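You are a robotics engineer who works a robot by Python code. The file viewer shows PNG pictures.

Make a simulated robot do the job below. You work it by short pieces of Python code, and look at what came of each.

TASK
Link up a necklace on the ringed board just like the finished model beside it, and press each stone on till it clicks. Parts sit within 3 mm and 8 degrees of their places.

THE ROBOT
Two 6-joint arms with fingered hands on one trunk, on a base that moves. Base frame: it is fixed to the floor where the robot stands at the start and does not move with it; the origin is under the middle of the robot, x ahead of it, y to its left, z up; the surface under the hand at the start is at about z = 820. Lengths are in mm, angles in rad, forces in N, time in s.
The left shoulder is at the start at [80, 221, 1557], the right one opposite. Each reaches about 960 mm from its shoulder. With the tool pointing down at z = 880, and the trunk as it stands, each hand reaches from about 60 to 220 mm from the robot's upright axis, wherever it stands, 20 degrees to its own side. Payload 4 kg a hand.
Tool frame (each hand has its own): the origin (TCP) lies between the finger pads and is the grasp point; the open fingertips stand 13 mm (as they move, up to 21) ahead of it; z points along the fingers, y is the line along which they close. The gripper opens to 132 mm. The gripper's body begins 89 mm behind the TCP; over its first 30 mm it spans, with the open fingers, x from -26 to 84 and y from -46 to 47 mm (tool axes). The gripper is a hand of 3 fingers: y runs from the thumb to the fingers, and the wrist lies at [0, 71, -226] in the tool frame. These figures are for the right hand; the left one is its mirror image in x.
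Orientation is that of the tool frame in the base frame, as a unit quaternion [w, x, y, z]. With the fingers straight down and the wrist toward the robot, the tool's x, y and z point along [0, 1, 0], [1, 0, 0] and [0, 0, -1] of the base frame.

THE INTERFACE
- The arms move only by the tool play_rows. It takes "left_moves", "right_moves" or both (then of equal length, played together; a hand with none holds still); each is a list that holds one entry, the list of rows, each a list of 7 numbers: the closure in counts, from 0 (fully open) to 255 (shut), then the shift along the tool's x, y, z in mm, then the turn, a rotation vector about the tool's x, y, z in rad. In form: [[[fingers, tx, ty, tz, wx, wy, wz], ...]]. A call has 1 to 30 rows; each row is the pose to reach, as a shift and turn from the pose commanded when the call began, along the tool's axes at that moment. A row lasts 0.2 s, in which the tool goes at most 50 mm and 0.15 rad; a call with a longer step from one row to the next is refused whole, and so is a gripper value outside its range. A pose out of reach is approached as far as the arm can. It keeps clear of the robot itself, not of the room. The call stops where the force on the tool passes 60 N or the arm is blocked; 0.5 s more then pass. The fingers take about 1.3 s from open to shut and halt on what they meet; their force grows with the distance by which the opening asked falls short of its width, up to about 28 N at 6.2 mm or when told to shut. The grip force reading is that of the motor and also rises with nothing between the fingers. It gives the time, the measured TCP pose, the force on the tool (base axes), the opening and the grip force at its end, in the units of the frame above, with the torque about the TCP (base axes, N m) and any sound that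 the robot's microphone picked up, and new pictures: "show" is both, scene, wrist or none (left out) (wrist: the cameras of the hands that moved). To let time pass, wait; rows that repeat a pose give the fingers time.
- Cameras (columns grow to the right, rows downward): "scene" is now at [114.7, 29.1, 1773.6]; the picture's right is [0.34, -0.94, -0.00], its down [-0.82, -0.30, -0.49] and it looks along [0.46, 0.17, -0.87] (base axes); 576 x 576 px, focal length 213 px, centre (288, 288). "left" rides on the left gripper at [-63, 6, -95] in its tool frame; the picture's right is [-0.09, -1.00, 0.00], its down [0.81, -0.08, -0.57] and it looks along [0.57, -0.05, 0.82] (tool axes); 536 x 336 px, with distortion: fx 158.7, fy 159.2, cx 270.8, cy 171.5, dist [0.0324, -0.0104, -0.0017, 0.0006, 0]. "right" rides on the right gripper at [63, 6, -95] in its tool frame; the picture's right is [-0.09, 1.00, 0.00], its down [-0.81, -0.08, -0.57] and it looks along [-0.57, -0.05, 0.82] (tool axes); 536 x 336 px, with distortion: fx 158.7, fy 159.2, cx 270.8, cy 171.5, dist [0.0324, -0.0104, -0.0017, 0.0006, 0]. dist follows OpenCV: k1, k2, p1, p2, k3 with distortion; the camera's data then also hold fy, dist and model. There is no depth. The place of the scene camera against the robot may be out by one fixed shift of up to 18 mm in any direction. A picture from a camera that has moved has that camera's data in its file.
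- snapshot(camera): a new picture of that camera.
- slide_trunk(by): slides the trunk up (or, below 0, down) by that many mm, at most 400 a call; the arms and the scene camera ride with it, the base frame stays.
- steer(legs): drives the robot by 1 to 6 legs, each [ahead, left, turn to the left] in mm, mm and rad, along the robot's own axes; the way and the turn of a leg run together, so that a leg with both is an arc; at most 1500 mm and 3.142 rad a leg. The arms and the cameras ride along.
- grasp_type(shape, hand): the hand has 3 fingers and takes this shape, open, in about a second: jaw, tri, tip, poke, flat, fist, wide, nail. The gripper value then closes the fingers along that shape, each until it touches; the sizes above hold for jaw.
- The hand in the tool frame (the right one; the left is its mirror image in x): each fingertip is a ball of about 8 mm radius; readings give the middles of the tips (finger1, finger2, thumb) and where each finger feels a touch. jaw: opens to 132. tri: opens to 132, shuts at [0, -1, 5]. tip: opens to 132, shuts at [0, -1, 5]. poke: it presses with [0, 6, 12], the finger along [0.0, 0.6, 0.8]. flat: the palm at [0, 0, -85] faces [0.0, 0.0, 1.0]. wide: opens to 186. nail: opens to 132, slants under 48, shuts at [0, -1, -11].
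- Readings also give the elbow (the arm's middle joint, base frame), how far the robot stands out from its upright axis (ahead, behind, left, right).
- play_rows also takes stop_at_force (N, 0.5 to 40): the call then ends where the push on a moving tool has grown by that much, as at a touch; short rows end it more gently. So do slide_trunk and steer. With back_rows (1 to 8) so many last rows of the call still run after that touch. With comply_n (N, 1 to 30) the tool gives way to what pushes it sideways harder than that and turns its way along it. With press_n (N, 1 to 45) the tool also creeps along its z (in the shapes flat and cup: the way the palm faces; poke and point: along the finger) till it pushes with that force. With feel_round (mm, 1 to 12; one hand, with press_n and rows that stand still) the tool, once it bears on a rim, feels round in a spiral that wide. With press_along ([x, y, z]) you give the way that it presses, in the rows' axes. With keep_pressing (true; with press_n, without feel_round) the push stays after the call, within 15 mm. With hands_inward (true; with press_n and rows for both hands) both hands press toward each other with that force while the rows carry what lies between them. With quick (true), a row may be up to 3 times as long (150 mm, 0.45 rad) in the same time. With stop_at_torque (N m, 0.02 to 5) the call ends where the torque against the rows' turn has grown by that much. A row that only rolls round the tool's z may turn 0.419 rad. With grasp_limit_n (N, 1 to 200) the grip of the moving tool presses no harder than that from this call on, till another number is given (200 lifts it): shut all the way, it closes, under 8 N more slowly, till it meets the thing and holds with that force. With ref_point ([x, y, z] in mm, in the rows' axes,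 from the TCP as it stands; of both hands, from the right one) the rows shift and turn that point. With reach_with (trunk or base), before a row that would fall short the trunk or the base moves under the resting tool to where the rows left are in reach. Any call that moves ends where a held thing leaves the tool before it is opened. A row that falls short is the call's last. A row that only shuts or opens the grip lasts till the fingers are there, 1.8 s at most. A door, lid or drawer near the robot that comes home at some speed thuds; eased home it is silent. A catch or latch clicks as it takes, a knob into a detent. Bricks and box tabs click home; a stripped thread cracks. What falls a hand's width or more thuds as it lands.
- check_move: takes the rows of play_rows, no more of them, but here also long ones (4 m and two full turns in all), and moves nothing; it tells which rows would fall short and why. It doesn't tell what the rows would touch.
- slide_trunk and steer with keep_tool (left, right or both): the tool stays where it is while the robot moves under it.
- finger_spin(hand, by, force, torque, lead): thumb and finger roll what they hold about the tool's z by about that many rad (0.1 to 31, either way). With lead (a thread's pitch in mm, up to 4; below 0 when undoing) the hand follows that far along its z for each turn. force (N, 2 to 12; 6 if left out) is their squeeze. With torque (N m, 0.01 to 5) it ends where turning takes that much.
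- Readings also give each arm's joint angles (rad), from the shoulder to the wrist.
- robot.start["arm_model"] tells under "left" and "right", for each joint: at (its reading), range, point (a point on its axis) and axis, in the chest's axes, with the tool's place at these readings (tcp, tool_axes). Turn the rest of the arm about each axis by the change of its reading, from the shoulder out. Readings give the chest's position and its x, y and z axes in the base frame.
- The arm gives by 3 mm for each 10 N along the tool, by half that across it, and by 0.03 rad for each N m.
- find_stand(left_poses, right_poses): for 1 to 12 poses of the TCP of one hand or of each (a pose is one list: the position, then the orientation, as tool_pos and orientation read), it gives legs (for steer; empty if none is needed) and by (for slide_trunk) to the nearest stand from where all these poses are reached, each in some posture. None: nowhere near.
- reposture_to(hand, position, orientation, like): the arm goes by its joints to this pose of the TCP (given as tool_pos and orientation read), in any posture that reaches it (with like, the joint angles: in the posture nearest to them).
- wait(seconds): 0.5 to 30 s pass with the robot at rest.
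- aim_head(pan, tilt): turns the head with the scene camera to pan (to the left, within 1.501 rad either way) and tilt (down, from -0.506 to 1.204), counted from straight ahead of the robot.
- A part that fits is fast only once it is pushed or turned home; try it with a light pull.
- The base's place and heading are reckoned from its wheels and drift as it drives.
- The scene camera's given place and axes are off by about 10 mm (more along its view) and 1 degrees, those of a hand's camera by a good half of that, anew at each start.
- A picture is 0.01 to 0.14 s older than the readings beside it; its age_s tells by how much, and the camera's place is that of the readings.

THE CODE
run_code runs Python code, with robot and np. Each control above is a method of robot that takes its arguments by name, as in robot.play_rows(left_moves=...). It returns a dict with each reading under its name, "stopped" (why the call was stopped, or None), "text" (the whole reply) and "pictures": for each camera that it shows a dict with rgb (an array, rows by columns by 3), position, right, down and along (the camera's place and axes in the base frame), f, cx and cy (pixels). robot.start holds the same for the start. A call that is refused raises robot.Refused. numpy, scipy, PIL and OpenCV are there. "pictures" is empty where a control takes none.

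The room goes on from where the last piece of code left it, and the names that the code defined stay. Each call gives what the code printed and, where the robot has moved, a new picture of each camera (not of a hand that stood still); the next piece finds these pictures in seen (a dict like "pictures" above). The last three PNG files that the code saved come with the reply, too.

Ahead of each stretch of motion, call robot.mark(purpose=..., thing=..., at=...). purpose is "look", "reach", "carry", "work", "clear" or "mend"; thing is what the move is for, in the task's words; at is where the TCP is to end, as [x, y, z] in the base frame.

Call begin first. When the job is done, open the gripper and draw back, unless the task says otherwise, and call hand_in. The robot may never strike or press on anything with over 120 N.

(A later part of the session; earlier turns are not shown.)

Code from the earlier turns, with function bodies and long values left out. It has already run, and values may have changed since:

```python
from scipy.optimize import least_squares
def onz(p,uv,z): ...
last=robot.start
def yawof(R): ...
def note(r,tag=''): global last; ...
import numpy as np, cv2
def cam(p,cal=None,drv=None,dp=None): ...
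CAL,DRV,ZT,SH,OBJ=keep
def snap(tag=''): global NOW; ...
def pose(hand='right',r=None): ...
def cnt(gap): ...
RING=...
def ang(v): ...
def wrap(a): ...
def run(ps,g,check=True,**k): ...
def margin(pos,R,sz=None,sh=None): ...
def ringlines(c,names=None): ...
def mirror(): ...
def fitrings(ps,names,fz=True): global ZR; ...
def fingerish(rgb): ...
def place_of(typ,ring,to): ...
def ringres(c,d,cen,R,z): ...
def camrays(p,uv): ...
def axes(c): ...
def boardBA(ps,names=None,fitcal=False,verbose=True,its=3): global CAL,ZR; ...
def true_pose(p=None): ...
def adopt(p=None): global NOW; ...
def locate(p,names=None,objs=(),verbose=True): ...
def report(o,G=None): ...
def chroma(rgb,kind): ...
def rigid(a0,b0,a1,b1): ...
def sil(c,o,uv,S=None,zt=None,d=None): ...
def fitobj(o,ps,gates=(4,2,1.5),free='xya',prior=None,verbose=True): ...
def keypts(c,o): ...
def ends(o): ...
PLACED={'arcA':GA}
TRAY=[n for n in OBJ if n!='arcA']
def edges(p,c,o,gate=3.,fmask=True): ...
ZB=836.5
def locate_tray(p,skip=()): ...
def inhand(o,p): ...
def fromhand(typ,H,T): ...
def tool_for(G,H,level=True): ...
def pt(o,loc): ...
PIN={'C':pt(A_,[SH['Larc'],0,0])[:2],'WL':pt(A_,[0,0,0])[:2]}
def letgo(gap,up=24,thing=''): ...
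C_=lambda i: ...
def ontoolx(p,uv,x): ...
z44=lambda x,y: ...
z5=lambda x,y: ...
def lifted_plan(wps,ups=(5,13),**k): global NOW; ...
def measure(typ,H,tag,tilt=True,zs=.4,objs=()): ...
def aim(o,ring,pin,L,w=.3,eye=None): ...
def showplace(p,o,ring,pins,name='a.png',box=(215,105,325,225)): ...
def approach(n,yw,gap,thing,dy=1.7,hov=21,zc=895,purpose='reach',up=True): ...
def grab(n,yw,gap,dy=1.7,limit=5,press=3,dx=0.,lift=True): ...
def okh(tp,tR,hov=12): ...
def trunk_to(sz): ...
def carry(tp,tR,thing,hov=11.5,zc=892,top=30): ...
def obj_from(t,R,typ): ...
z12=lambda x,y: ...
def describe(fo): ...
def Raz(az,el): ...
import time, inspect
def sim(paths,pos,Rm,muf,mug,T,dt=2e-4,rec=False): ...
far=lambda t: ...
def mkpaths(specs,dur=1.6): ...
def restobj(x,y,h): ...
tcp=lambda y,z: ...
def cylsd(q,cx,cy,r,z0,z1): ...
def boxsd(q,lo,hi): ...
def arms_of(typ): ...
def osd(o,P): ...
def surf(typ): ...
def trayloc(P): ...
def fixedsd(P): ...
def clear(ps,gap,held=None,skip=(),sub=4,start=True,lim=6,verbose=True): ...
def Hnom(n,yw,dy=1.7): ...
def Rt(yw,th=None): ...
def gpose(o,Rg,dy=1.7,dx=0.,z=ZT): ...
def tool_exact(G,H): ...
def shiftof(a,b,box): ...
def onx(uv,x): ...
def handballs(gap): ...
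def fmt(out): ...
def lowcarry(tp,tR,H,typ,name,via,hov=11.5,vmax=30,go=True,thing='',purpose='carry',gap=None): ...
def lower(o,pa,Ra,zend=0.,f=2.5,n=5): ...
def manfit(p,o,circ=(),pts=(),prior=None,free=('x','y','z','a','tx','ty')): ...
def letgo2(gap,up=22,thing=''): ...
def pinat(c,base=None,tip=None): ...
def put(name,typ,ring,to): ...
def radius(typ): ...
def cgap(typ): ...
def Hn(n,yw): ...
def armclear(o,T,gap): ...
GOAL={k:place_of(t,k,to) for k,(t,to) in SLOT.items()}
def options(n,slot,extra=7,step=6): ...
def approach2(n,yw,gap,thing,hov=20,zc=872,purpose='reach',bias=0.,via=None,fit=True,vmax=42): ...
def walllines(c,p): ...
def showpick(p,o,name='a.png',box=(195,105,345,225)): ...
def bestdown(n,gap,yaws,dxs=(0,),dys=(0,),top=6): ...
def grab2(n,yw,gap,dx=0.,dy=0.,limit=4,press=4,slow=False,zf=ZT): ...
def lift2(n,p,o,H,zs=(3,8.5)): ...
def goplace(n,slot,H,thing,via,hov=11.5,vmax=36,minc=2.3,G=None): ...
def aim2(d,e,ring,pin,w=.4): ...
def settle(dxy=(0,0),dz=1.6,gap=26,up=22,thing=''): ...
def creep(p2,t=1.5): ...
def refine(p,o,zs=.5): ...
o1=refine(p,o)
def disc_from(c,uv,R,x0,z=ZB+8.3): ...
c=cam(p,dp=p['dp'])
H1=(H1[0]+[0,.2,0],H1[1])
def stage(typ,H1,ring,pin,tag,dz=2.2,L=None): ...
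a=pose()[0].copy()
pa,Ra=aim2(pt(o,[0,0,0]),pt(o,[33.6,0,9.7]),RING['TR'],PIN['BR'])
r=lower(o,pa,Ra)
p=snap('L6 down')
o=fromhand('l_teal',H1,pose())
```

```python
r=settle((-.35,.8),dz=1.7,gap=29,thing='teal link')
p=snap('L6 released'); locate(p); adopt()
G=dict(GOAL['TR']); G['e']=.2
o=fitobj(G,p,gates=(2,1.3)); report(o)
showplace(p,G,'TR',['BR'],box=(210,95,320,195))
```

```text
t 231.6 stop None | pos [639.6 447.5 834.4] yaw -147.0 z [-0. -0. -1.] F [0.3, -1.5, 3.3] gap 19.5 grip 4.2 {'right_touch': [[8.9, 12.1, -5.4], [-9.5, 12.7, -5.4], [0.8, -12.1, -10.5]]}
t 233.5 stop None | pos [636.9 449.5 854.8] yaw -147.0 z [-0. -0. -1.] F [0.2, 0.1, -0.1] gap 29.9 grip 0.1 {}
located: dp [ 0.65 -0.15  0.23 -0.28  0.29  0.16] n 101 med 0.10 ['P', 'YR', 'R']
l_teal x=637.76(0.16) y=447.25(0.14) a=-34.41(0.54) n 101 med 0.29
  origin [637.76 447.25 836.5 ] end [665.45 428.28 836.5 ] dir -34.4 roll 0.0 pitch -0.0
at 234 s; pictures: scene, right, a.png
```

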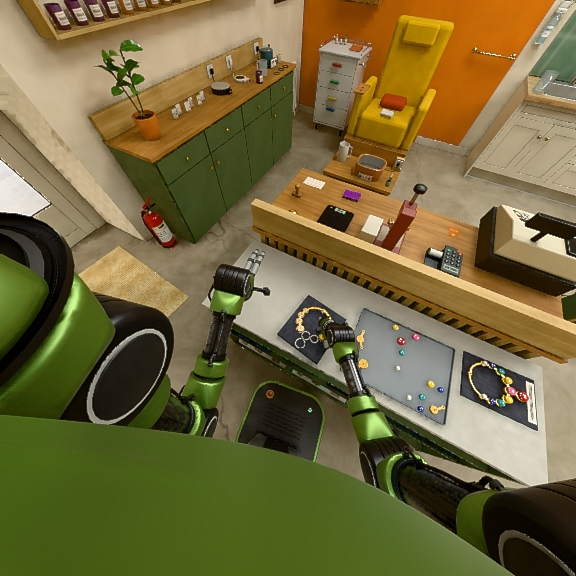

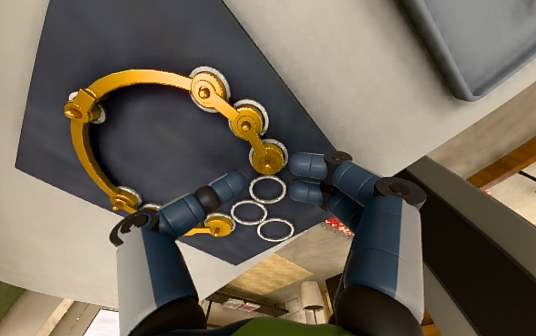

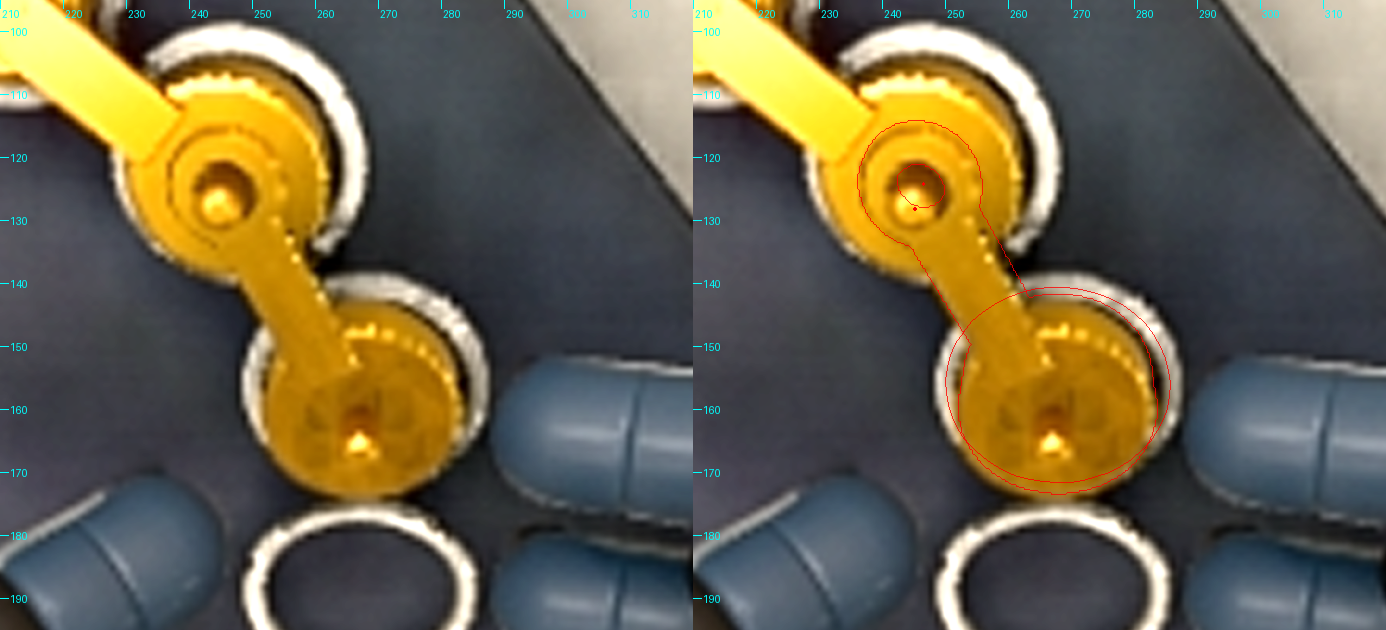

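```python
PIN['TR']=np.array([637.85,447.2]); put('L2','l_blue','BR','WR'); put('L6','l_teal','TR','BR')
GOAL['YR']['a']=np.radians(ang(PIN['TR']-RING['YR']))
for yw in range(8,66,4):
    H,T=Hn('L5',yw); tp,tR=tool_for(GOAL['YR'],H)
    print(yw,margin(T[0]+[0,0,20],T[1]),'arm %.1f'%armclear(OBJ['L5'],T,23.5),fmt(clear([T],30,skip=['L5'],start=False,verbose=False,lim=4)),'%.0f'%yawof(tR),margin(tp+[0,0,12],tR),fmt(clear([(tp,tR)],30,start=False,verbose=False,lim=3)))
print({k:(round(OBJ[k]['x'],1),round(OBJ[k]['y'],1)) for k in TRAY})
```

```text
8 (np.float64(18.9), np.float64(120.7), 65) arm 0.4 {'hand-rim': (-1.9, 0.0)} 4 (np.float64(9.1), np.float64(149.1), 42) {'hand-board': (0.0, 0.0), 'hand-rings': (0.7, 0.0), 'hand-L6': (2.2, 0.0)}
12 (np.float64(20.5), np.float64(117.7), 68) arm 1.7 {'hand-rim': (-1.8, 0.0)} 8 (np.float64(8.5), np.float64(152.4), 40) {'hand-board': (0.0, 0.0), 'hand-rings': (0.7, 0.0)}
16 (np.float64(22.3), np.float64(114.7), 70) arm 2.8 {'hand-rim': (-1.6, 0.0), 'hand-teal2': (3.1, 0.0)} 12 (np.float64(8.0), np.float64(155.7), 39) {'hand-board': (0.0, 0.0), 'hand-rings': (0.7, 0.0)}
20 (np.float64(24.1), np.float64(111.7), 73) arm 3.9 {'hand-rim': (-1.2, 0.0), 'hand-teal2': (1.2, 0.0)} 16 (np.float64(7.5), np.float64(159.0), 38) {'hand-board': (0.0, 0.0), 'hand-rings': (0.7, 0.0)}
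24 (np.float64(26.1), np.float64(108.7), 76) arm 5.0 {'hand-rim': (-0.6, 0.0), 'hand-teal2': (-0.3, 0.0)} 20 (np.float64(7.2), np.float64(162.3), 38) {'hand-board': (0.0, 0.0), 'hand-rings': (-0.2, 0.0)}
28 (np.float64(28.1), np.float64(105.7), 79) arm 5.9 {'hand-rim': (0.2, 0.0), 'hand-teal2': (-1.5, 0.0)} 24 (np.float64(7.0), np.float64(165.6), 37) {'hand-board': (0.0, 0.0), 'hand-rings': (-1.4, 0.0)}
32 (np.float64(30.2), np.float64(102.7), 82) arm 6.8 {'hand-rim': (1.1, 0.0), 'hand-teal2': (-2.3, 0.0)} 28 (np.float64(6.9), np.float64(169.0), 37) {'hand-board': (0.0, 0.0), 'hand-rings': (-2.2, 0.0)}
36 (np.float64(32.4), np.float64(99.7), 84) arm 7.5 {'hand-rim': (2.3, 0.0), 'hand-teal2': (-2.5, 0.0)} 32 (np.float64(6.8), np.float64(171.7), 37) {'hand-board': (0.0, 0.0), 'hand-rings': (-2.7, 0.0)}
40 (np.float64(34.7), np.float64(96.7), 87) arm 8.2 {'hand-rim': (3.5, 0.0), 'hand-teal2': (-2.3, 0.0)} 36 (np.float64(6.9), np.float64(168.4), 37) {'hand-board': (0.0, 0.0), 'hand-rings': (-2.8, 0.0)}
44 (np.float64(37.1), np.float64(93.7), 90) arm 8.4 {'hand-teal2': (-1.6, 0.0)} 40 (np.float64(7.0), np.float64(165.1), 37) {'hand-board': (0.0, 0.0), 'hand-rings': (-2.8, 0.0)}
48 (np.float64(39.5), np.float64(90.6), 93) arm 8.0 {'hand-teal2': (-0.4, 0.0)} 44 (np.float64(7.3), np.float64(161.8), 38) {'hand-board': (0.0, 0.0), 'hand-rings': (-2.8, 0.0)}
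52 (np.float64(42.0), np.float64(87.5), 96) arm 7.5 {'hand-teal2': (1.1, 0.0)} 48 (np.float64(7.6), np.float64(158.5), 39) {'hand-board': (0.0, 0.0), 'hand-rings': (-2.6, 0.0)}
56 (np.float64(44.6), np.float64(84.4), 99) arm 6.9 {'hand-teal2': (0.6, 0.0)} 52 (np.float64(8.0), np.float64(155.2), 39) {'hand-board': (0.0, 0.0), 'hand-rings': (-2.4, 0.0)}
60 (np.float64(47.2), np.float64(81.1), 101) arm 6.2 {'hand-teal2': (-0.8, 0.0)} 56 (np.float64(8.6), np.float64(151.9), 40) {'hand-board': (0.0, 0.0), 'hand-rings': (-2.3, 0.0)}
64 (np.float64(49.8), np.float64(77.7), 104) arm 5.4 {'hand-teal2': (-1.9, 0.0), 'hand-blue2': (3.7, 0.0)} 60 (np.float64(9.2), np.float64(148.6), 42) {'hand-board': (0.0, 0.0), 'hand-rings': (-2.3, 0.0)}
{'pend': (np.float64(586.3), np.float64(250.8)), 'pink': (np.float64(782.6), np.float64(38.3)), 'red': (np.float64(741.0), np.float64(101.1)), 'yel1': (np.float64(798.8), np.float64(131.2)), 'teal2': (np.float64(534.9), np.float64(4.2)), 'blue2': (np.float64(489.5), np.float64(9.3)), 'white1': (np.float64(617.8), np.float64(104.9)), 'white2': (np.float64(516.1), np.float64(54.7)), 'yel2': (np.float64(595.8), np.float64(-27.6)), 'blue1': (np.float64(586.8), np.float64(-67.3)), 'L5': (np.float64(502.4), np.float64(-39.5)), 'teal1': (np.float64(689.4), np.float64(94.2)), 'cen': (np.float64(689.6), np.float64(281.2))}
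at 234 s; pictures: none, as the robot has not moved
```

```python
H,(g,Rg)=Hn('L5',53)
p=approach2('L5',53,30,'yellow link',via=[((625,420,864),None),((560,200,870),None),(g+[1,8,33],52),(g+[0,0,27],53),(g+[0,0,20],53)])
print(fitobj(OBJ['teal2'],p,free='xy'))
showpick(p,OBJ['L5'])
```

```text
lean up to 8, at the end 0
27 rows {}
ik err max 0.1 qmin [-0.42 -0.19  0.    1.26 -0.73 -1.96 -1.5 ] qmax [ 0.77  0.02  0.    1.55  0.71 -0.68  2.74] end [ 0.77  0.02  0.    1.26 -0.73 -1.26 -1.49]
t 239.5 stop None | pos [506.5 -43.6 844. ] yaw 53.5 z [ 0.  0. -1.] F [-0.6, -0.7, 0.4] gap 30.0 grip 0.2 {}
located: dp [-0.38  0.6   0.21 -0.66 -0.28 -0.06] n 281 med 0.11 []
[506.04 -42.55 843.71]
l_yellow x=502.95(0.10) y=-39.91(0.13) a=-59.34(0.30) n 171 med 0.30
  moved by 0.7
s_teal x=534.77(0.11) y=4.28(0.11) n 57 med 0.08
{'typ': 's_teal', 'x': 534.7736764812008, 'y': 4.279474553531328, 'a': np.float64(3.834033218245362e-12), 'z': 'T'}
at 240 s; pictures: scene, right, a.png
```

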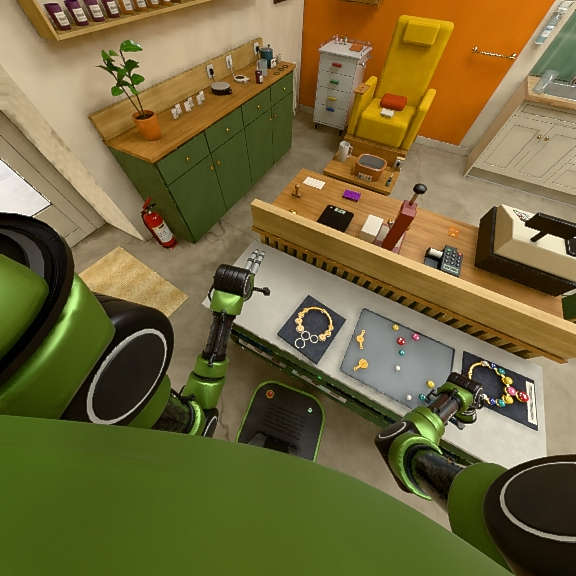

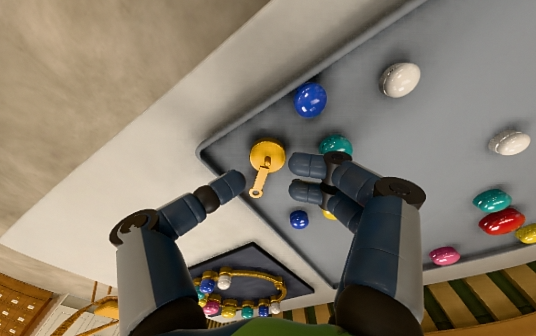

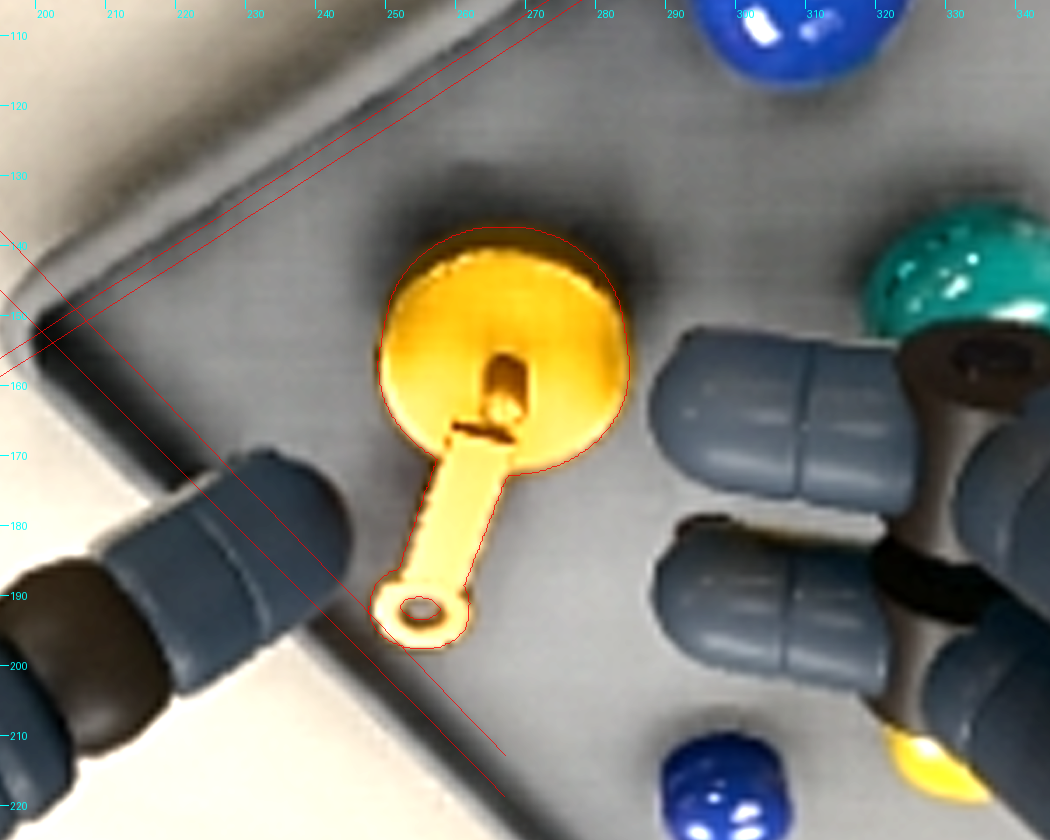

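```python
def rest(tag,tray=None,t=.5):
    r=note(robot.wait(seconds=t)); p=snap(tag)
    if tray is None: locate(p)
    else: locate_tray(p,[tray])
    adopt(); print(pose()[0]); return p
p=rest('L5 hover b','L5'); OBJ['L5']=fitobj(OBJ['L5'],p)
out=bestdown('L5',30,(50,52,54,56),(-1,0,1),(-1,-.5,0),top=5)
```

```text
t 240.0 stop None | pos [506.4 -43.5 844. ] yaw 53.3 z [ 0.01 -0.   -1.  ] F [-0.9, 0.5, -0.2] gap 30.0 grip 0.1 {}
located: dp [-0.65  1.02  0.25 -0.85 -0.64 -0.89] n 274 med 0.09 []
[505.63 -42.12 843.73]
l_yellow x=502.95(0.11) y=-40.00(0.13) a=-59.01(0.31) n 167 med 0.29
(2.0, 54, 0, -0.5, [2.2, 2.2, 2.5], {'teal2': 2.0})
(np.float64(1.72), 54, 0, -1, [1.7, 1.7, 3.0], {'teal2': 2.4})
(1.7, 54, 0, 0, [2.6, 2.6, 2.0], {'teal2': 1.7})
(np.float64(1.68), 54, 1, -0.5, [2.7, 1.7, 2.5], {'teal2': 1.7})
(np.float64(1.68), 56, -1, -0.5, [1.7, 2.7, 2.5], {'teal2': 1.7})
at 240 s; pictures: scene
```

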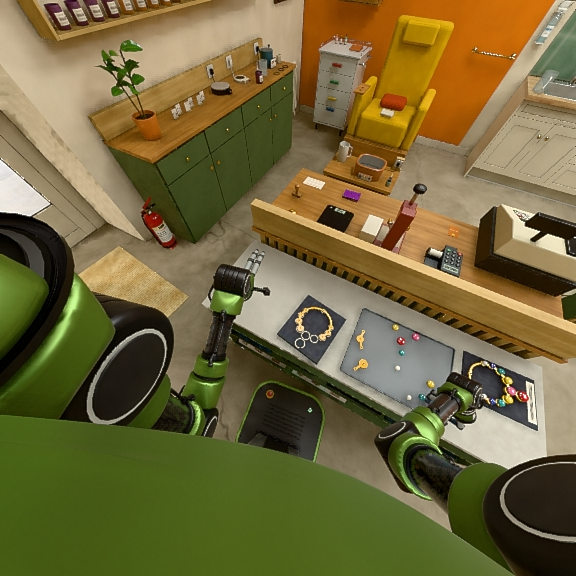

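```python
p,o,H=grab2('L5',54,30,dy=-.4,slow=True)
if H is not None and last['right_grasp_force']>2.5: p2=lift2('L5',p,o,H); creep(p2); print(fitobj(OBJ['teal2'],p2,free='xy'))
```

```text
t 241.8 stop None | pos [501.8 -42.2 824.6] yaw 53.9 z [ 0.  0. -1.] F [0.1, 0.7, 1.1] gap 30.0 grip 0.1 {}
t 244.2 stop None | pos [502.5 -42.9 822.9] yaw 53.9 z [ 0. -0. -1.] F [0.6, -1.1, 2.8] gap 23.8 grip 4.4 {'right_touch': [[6.9, 14.0, -6.9], [-7.1, 12.6, -7.7], [1.2, -16.2, -7.7]]}
[[12.1, 19.3, -11.2], [-11.9, 17.6, -11.5], [-0.1, -21.5, -13.1]]
located: dp [-0.55  0.97  0.42 -0.03  0.14 -0.4 ] n 237 med 0.10 []
[501.65 -41.33 822.82]
l_yellow x=502.71(0.12) y=-41.65(0.12) a=-58.25(0.30) n 135 med 0.24
in hand [-1.04  0.37 -2.69] arm -157.8
t 245.1 stop None | pos [501.6 -41.7 830.5] yaw 53.9 z [ 0. -0. -1.] F [-0.3, 0.0, -0.2] gap 23.4 grip 4.7 {'right_touch': [[7.1, 13.7, -7.6], [-7.2, 12.9, -7.7], [1.4, -14.3, -10.8]]}
located: dp [-0.58  0.07  0.06 -0.52 -0.33  0.47] n 247 med 0.09 []
shift in hand (px) [-0.04 -0.49]
creep px [0.05 0.07]
s_teal x=534.69(0.18) y=4.25(0.12) n 36 med 0.09
{'typ': 's_teal', 'x': 534.6946498074678, 'y': 4.246831899329169, 'a': np.float64(3.834033218245362e-12), 'z': 'T'}
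at 245 s; pictures: scene, right, a.png
```

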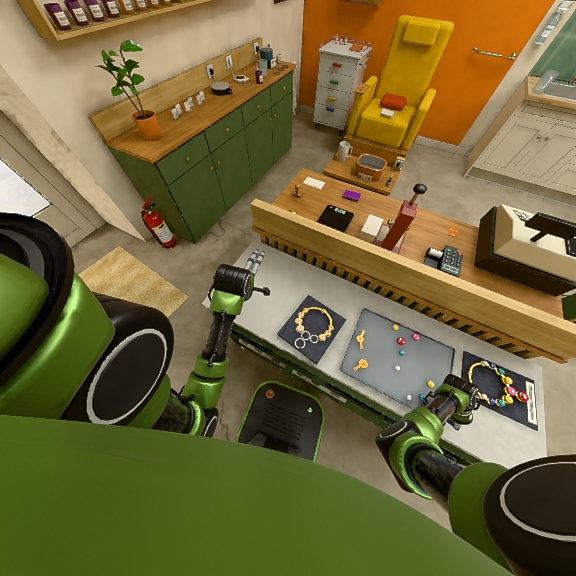

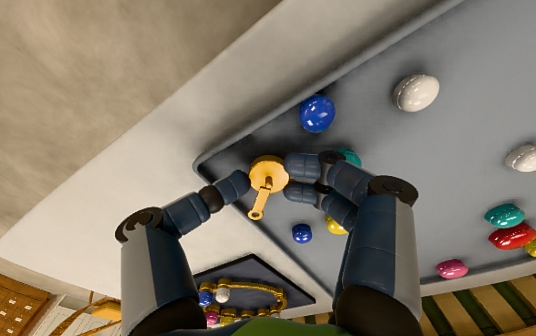

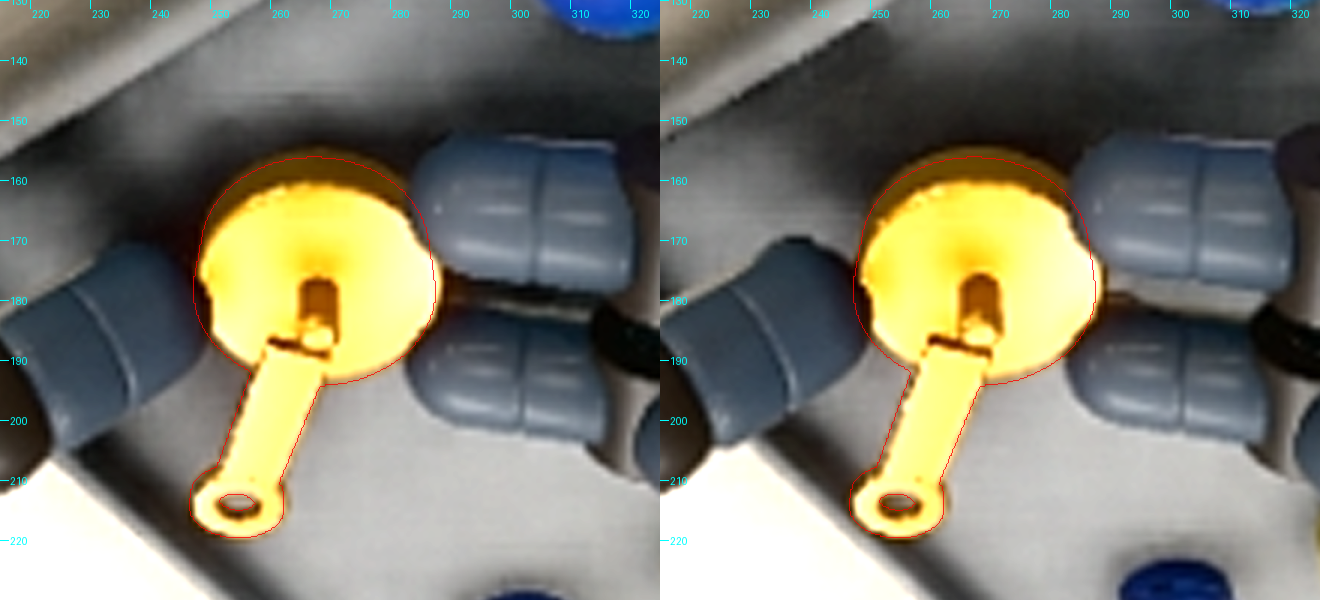

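```python
H=(np.array([-.4,.7,-2.3]),H[1])
p,o=goplace('L5','YR',H,'yellow link',[((505,-30,848),None),((560,230,856),None),((-5,-20,24),'e'),((0,0,18),'e')])
o1=refine(p,o)
showplace(p,o1,'YR',['TR'],box=(210,125,320,235))
```

```text
17 rows {'held-L6': (2.8, 17.0)} to [620.91 479.41 834.2 ] 48.65191893795778
ik err max 0.0 qmin [-0.62 -0.14  0.    0.86 -0.73 -1.95 -1.49] qmax [ 0.75  0.32  0.    1.47 -0.17 -1.27 -0.24] end [-0.62  0.32  0.    0.86 -0.17 -1.87 -0.24]
t 249.8 stop None | pos [621.7 479.2 847.9] yaw 48.8 z [-0.01  0.   -1.  ] F [0.4, -0.2, -0.5] gap 22.7 grip 4.0 {'right_touch': [[7.1, 13.5, -6.9], [-7.4, 12.2, -7.8], [0.9, -14.4, -9.3]]}
located: dp [-0.34 -0.24 -0.52  0.18 -0.32  0.01] n 64 med 0.09 ['P', 'R']
  origin [621.82 479.91 848.82] end [638.31 447.02 848.6 ] dir -63.4 roll -0.4 pitch -0.3
l_yellow x=622.03(0.18) y=480.38(0.19) a=-63.64(0.42) z=848.91(0.33) e=0.65(0.12) n 111 med 0.25
  origin [622.03 480.38 848.91] end [638.36 447.42 848.69] dir -63.6 roll -0.4 pitch -0.3
at 250 s; pictures: scene, right, a.png
```

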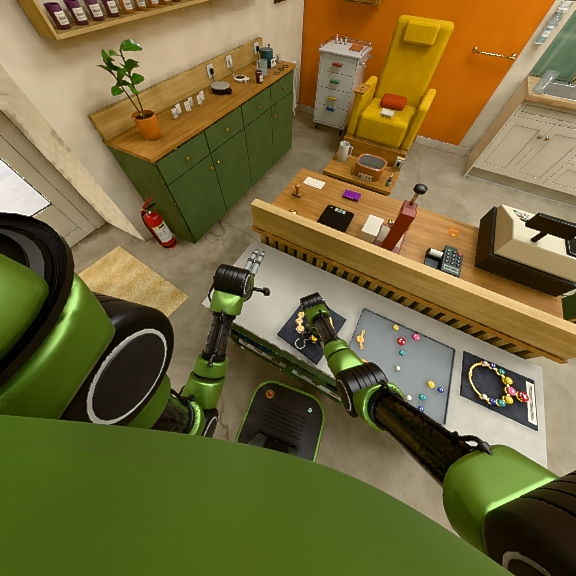

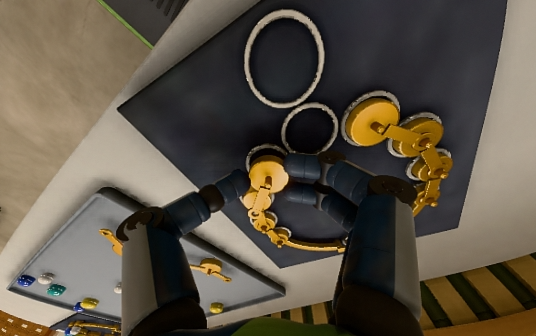

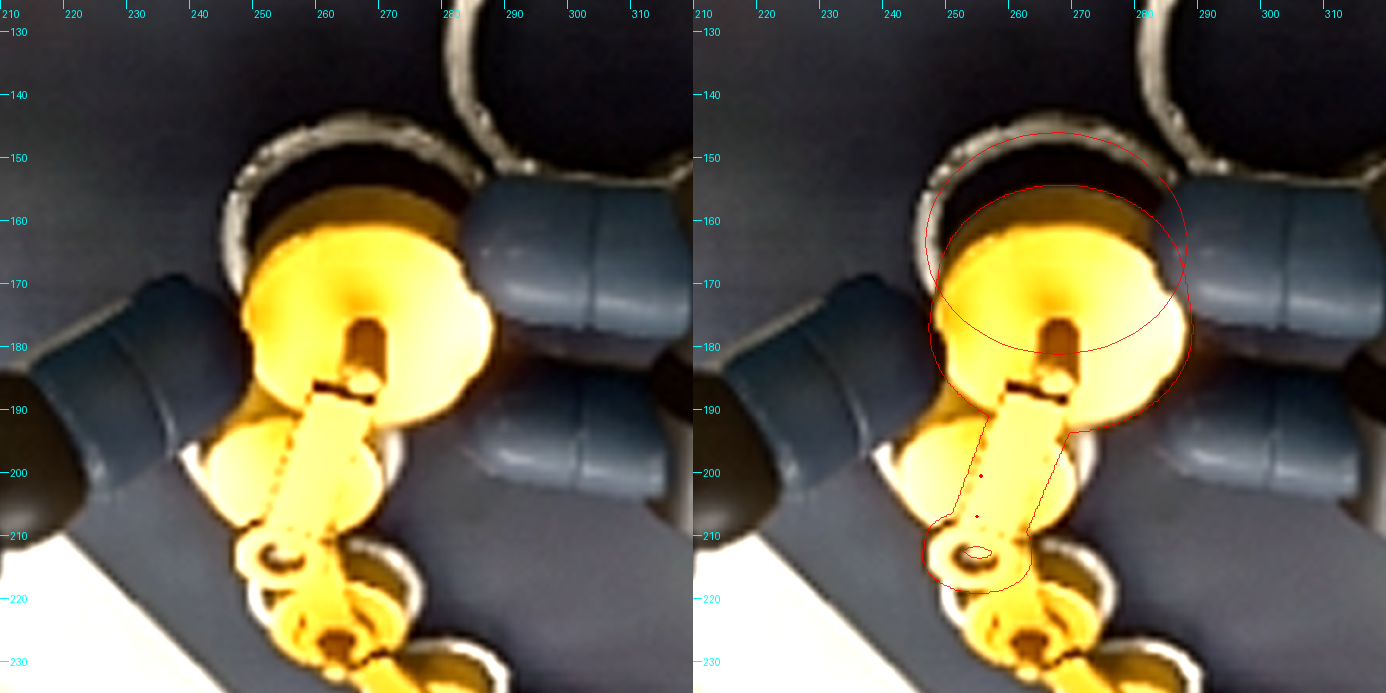

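```python
pa,Ra=aim2(pt(o1,[0,0,0]),pt(o1,[36.8,0,9.7]),RING['YR'],PIN['TR']); H1=inhand(o1,p)
r=lower(o1,pa,Ra)
p=snap('L5 down'); locate(p); adopt(); o=fromhand('l_yellow',H1,pose()); report(o); print(RING['YR'])
showplace(p,GOAL['YR'],'YR',['TR'],box=(210,130,320,240))
```

```text
disc off [0.35 0.71] eye off [0.6  0.19] -> after [-0.1   0.21] [ 0.16 -0.31] turn 0.0
t 251.4 stop stopped in row 5 (right hand): the force on the tool changed by as much as was asked; the commanded pose now lies on the row's line, as far along as the tool got | pos [621.  477.2 837.7] yaw 48.8 z [-0.01 -0.   -1.  ] F [0.3, -0.5, -1.3] gap 22.6 grip 4.1 {'right_touch': [[6.5, 14.6, -5.7], [-7.5, 13.7, -6.2], [0.8, -13.9, -9.0]]}
  >> ["stopped in row 5 (right hand): the force on the tool changed by as much as was asked; the commanded pose now lies on the row's line, as far along as the tool got"]
located: dp [-0.29  0.62 -0.09 -0.36 -0.19 -0.01] n 54 med 0.11 ['P', 'R']
  origin [621.51 479.43 839.31] end [637.87 446.48 839.14] dir -63.6 roll -0.4 pitch -0.3
[621.68 479.67]
at 251 s; pictures: scene, right, a.png
```

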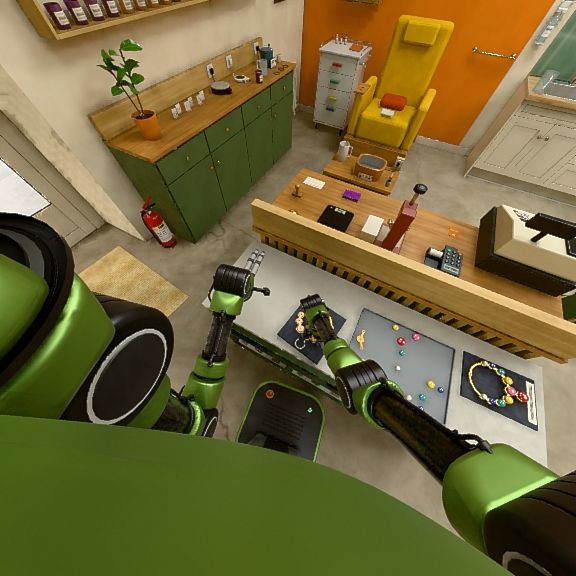

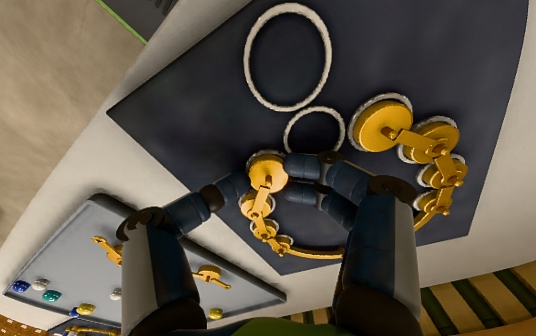

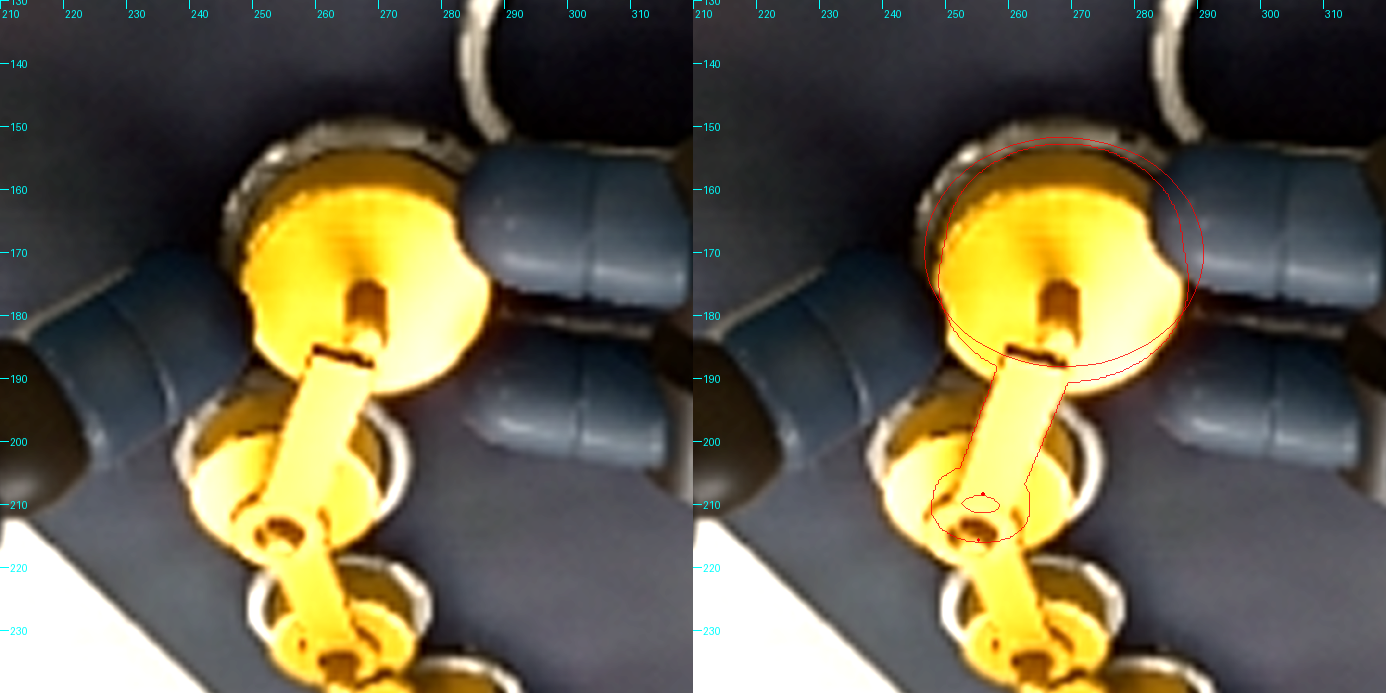

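```python
r=settle((.1,.3),dz=2.,gap=32,thing='yellow link')
p=snap('L5 released'); locate(p); adopt()
G=dict(GOAL['YR']); G['e']=.2
o=fitobj(G,p,gates=(2,1.3)); report(o)
print(fitobj(PLACED['L4'],p,gates=(1.5,1.2),free='xy'))
showplace(p,G,'YR',['TR'],box=(210,115,320,225))
```

```text
t 252.8 stop stopped in row 2 (right hand): the force on the tool changed by as much as was asked; the commanded pose now lies on the row's line, as far along as the tool got | pos [620.  477.7 837.7] yaw 48.8 z [-0.01  0.   -1.  ] F [-0.4, -0.1, 1.2] gap 22.4 grip 3.9 {'right_touch': [[7.7, 13.8, -5.1], [-6.3, 12.8, -4.8], [0.4, -14.7, -9.1]]}
  >> ["stopped in row 2 (right hand): the force on the tool changed by as much as was asked; the commanded pose now lies on the row's line, as far along as the tool got"]
t 254.7 stop None | pos [620.1 479.2 857.9] yaw 48.8 z [-0.01  0.   -1.  ] F [-0.2, 0.2, -0.1] gap 31.3 grip 0.2 {}
located: dp [ 0.59 -0.34 -0.62  0.26  0.3  -0.02] n 78 med 0.12 ['P', 'R']
l_yellow x=621.26(0.14) y=479.72(0.18) a=-60.18(1.10) n 70 med 0.22
  origin [621.26 479.72 836.5 ] end [639.55 447.81 836.5 ] dir -60.2 roll 0.0 pitch -0.0
l_yellow x=646.50(0.10) y=552.16(0.09) n 161 med 0.25
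{'typ': 'l_yellow', 'x': 646.4998615562472, 'y': 552.1644093842733, 'a': np.float64(0.469112035485293), 'z': 836.5, 'e': 0.2}
at 255 s; pictures: scene, right, a.png
```

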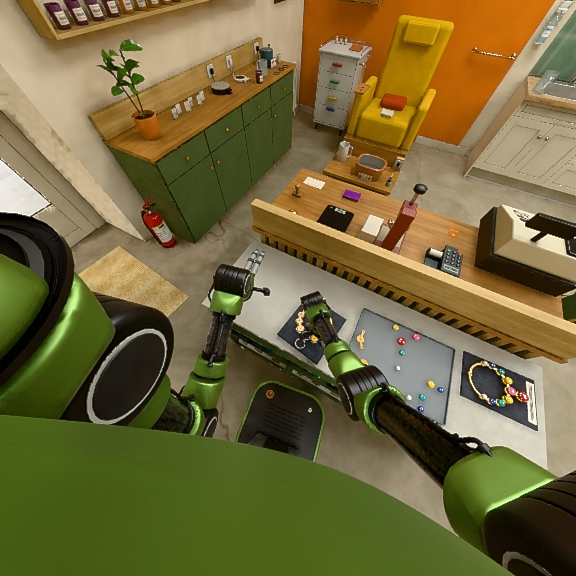

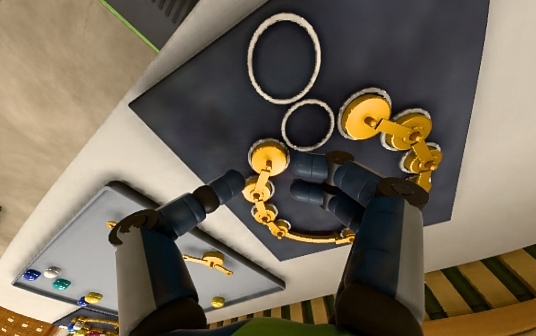

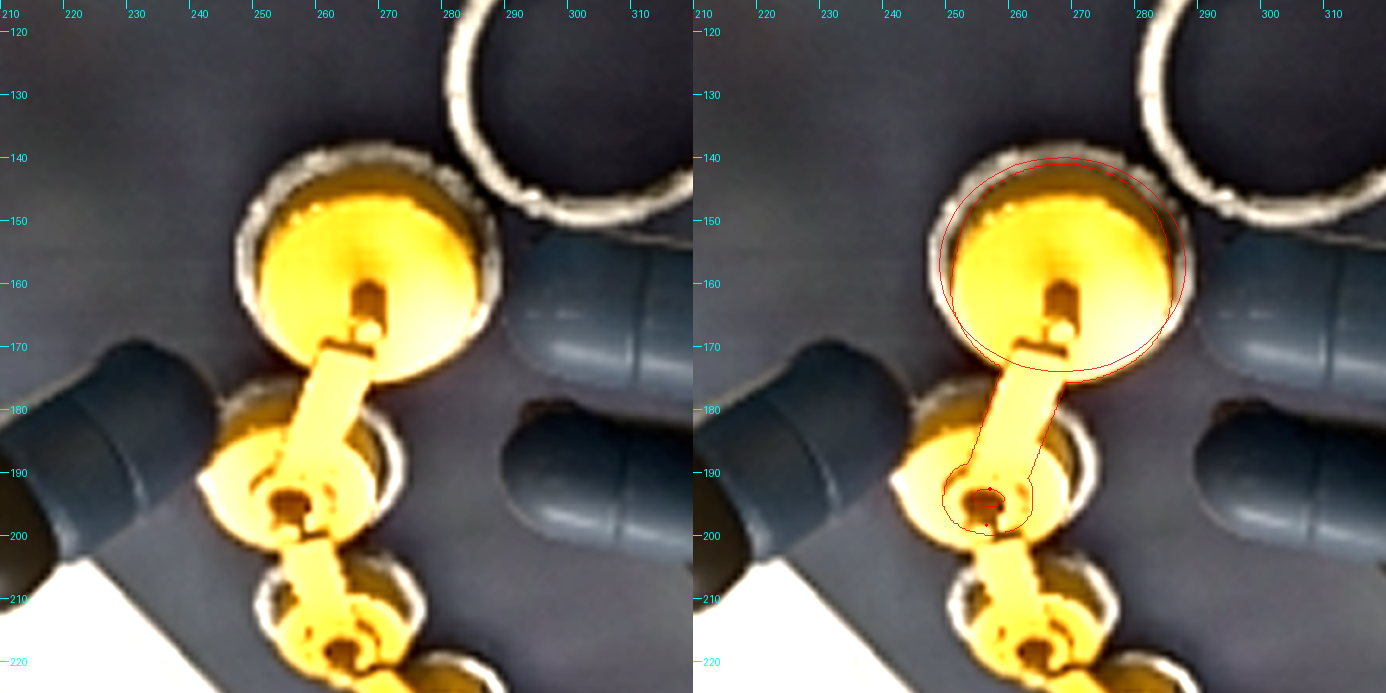

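```python
PIN['YR']=np.array([621.45,479.7]); PIN['YL']=np.array([646.2,552.0]); put('L5','l_yellow','YR','TR'); put('L4','l_yellow','YL','TL')
for yw in (-88,-84,-80,-76):
    H,T=Hn('cen',yw); tp,tR=tool_for(GOAL['P'],H)
    print(yw,margin(*T),margin(T[0]+[0,0,20],T[1]),'arm %.1f'%armclear(OBJ['cen'],T,27.5),fmt(clear([T],29,skip=['cen'],start=False,verbose=False,lim=4)),'%.0f'%yawof(tR),margin(tp,tR),margin(tp+[0,0,12],tR),fmt(clear([(tp,tR)],36,start=False,verbose=False,lim=4)))
H,(g,Rg)=Hn('cen',-82)
p=approach2('cen',-82,37,'centre link',via=[((630,455,868),None),((672,335,872),None),(g+[-1,4,30],-80),(g+[0,0,25],-82),(g+[0,0,20],-82)])
showpick(p,OBJ['cen'],box=(185,95,355,235))
```

```text
-88 (np.float64(35.4), np.float64(104.6), 54) (np.float64(32.1), np.float64(101.8), 70) arm 4.5 {'hand-rim': (-1.6, 0.0)} -19 (np.float64(20.8), np.float64(129.3), 31) (np.float64(18.1), np.float64(127.8), 39) {'hand-board': (0.0, 0.0), 'hand-rings': (-1.3, 0.0)}
-84 (np.float64(33.4), np.float64(107.6), 51) (np.float64(30.0), np.float64(104.8), 67) arm 3.6 {'hand-rim': (-1.4, 0.0)} -15 (np.float64(19.7), np.float64(132.4), 28) (np.float64(16.9), np.float64(131.0), 37) {'hand-board': (0.0, 0.0), 'hand-rings': (-1.4, 0.0)}
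-80 (np.float64(31.5), np.float64(110.6), 48) (np.float64(28.0), np.float64(107.9), 64) arm 2.3 {'hand-rim': (-1.2, 0.0)} -11 (np.float64(18.7), np.float64(135.5), 26) (np.float64(15.8), np.float64(134.1), 35) {'hand-board': (0.0, 0.0), 'hand-rings': (-1.6, 0.0), 'hand-L4': (3.6, 0.0)}
-76 (np.float64(29.7), np.float64(113.6), 46) (np.float64(26.1), np.float64(110.9), 61) arm 0.9 {'hand-rim': (-0.8, 0.0)} -7 (np.float64(17.8), np.float64(138.6), 24) (np.float64(14.8), np.float64(137.3), 33) {'hand-board': (0.0, 0.0), 'hand-rings': (-1.9, 0.0), 'hand-L4': (1.6, 0.0)}
lean up to 3, at the end 0
18 rows {}
ik err max 0.0 qmin [-0.59  0.16  0.    0.96 -0.14 -1.97 -0.21] qmax [ 0.13  0.29  0.    1.15  0.66 -1.5   1.15] end [ 0.13  0.18  0.    1.06  0.66 -1.5   1.14]
t 259.7 stop None | pos [688.4 282.8 845.8] yaw -82.0 z [ 0. -0. -1.] F [0.0, 0.8, -0.8] gap 36.5 grip 0.1 {}
located: dp [ 0.89 -0.31 -0.95  1.53  0.85  0.87] n 266 med 0.08 []
[689.98 281.98 844.41]
l_pink x=689.16(0.08) y=280.93(0.07) a=-87.53(0.14) n 269 med 0.21
  moved by 0.6
at 260 s; pictures: scene, right, a.png
```

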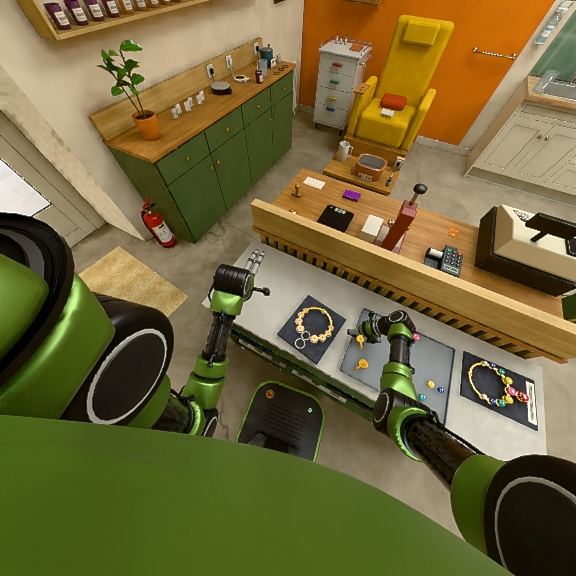

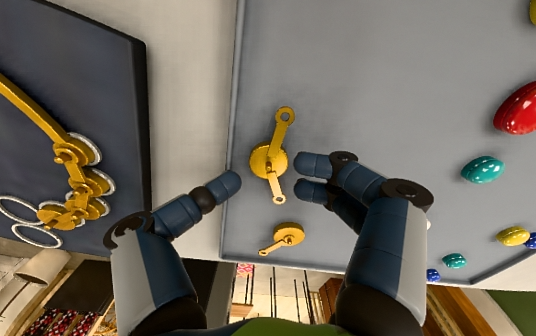

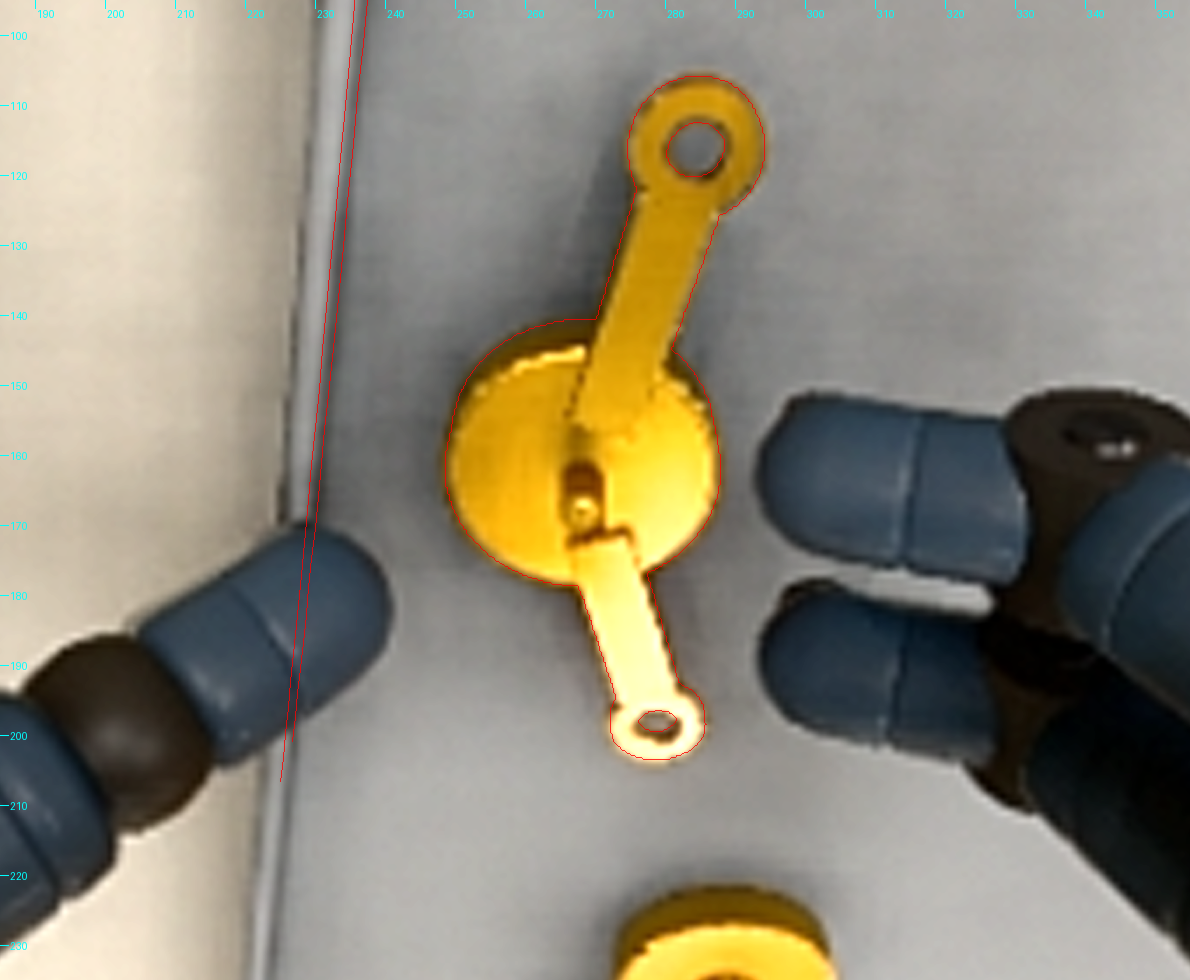

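```python
o=OBJ['cen']; H,(g,Rg)=Hn('cen',-82); C,rr=handballs(36.5); print(last['right_fingertips'])
for dz in (9,6,4,2,0):
    row=[]
    for dy in (1,2,3,4,5,6,7,8):
        P=g+Rg@[0,dy,0]+[0,0,dz]+C@Rg.T
        Pd=np.vstack([P[10]+(P[13]-P[10])*u for u in np.linspace(0,1,20)])
        row.append('%4.1f/%4.1f'%((fixedsd(Pd)['rim']-8.1).min(),(osd(o,P)-rr)[10:].min()))
    print(dz,' '.join(row))
```

```text
[[12.6, 25.3, -9.9], [-12.2, 25.9, -11.6], [0.7, -28.0, -12.2]]
9  3.3/ 5.9  3.8/ 5.2  4.4/ 4.5  5.0/ 3.9  5.7/ 3.3  6.3/ 2.8  7.0/ 2.3  7.6/ 2.0
6  0.9/ 4.1  1.5/ 3.3  2.2/ 2.5  2.8/ 1.7  3.5/ 1.0  4.2/ 0.3  4.8/-0.3  5.5/-0.8
4 -0.6/ 3.2  0.1/ 2.3  0.7/ 1.4  1.4/ 0.5  2.1/-0.3  2.7/-1.1  3.4/-1.9  4.0/-2.5
2 -2.0/ 2.5 -1.4/ 1.6 -0.7/ 0.6 -0.1/-0.3  0.6/-1.3  1.2/-2.2  1.9/-3.1  2.6/-3.9
0 -3.5/ 2.3 -2.8/ 1.3 -2.2/ 0.3 -1.5/-0.7 -0.9/-1.7 -0.2/-2.7  0.4/-3.7  1.1/-4.7
at 260 s; pictures: none, as the robot has not moved
```

```python
ps=[(g+Rg@[0,dy,0]+[0,0,dz],Rg) for dy,dz in ((3,16),(3.5,9),(4.2,5.5),(6,3.4),(8,2),(9.3,1.))]
r=run(ps,cnt(37),check=False,stop_at_force=4)
p=snap('cen down'); locate_tray(p,['cen']); adopt(); print((pose()[0]-g)@Rg)
o=dict(OBJ['cen']); sh=Rg@[0,4,0]; o['x']+=sh[0]; o['y']+=sh[1]; o=fitobj(o,p,gates=(5,3,1.5)); print(inhand(o,p)[0])
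showpick(p,o,box=(185,105,355,245))
```

```text
t 261.6 stop None | pos [691.  271.8 823.7] yaw -82.1 z [-0.  0. -1.] F [-0.3, -0.1, -0.3] gap 36.8 grip 0.1 {'right_touch': [None, None, [1.1, -26.3, -2.0]]}
located: dp [-0.38  0.29 -0.46  1.09 -0.32  1.47] n 236 med 0.09 []
[ 0.41  9.45 -0.79]
l_pink x=690.68(0.06) y=275.38(0.05) a=-88.63(0.10) n 290 med 0.21
[ 0.31 -2.66 -2.2 ]
at 262 s; pictures: scene, right, a.png
```

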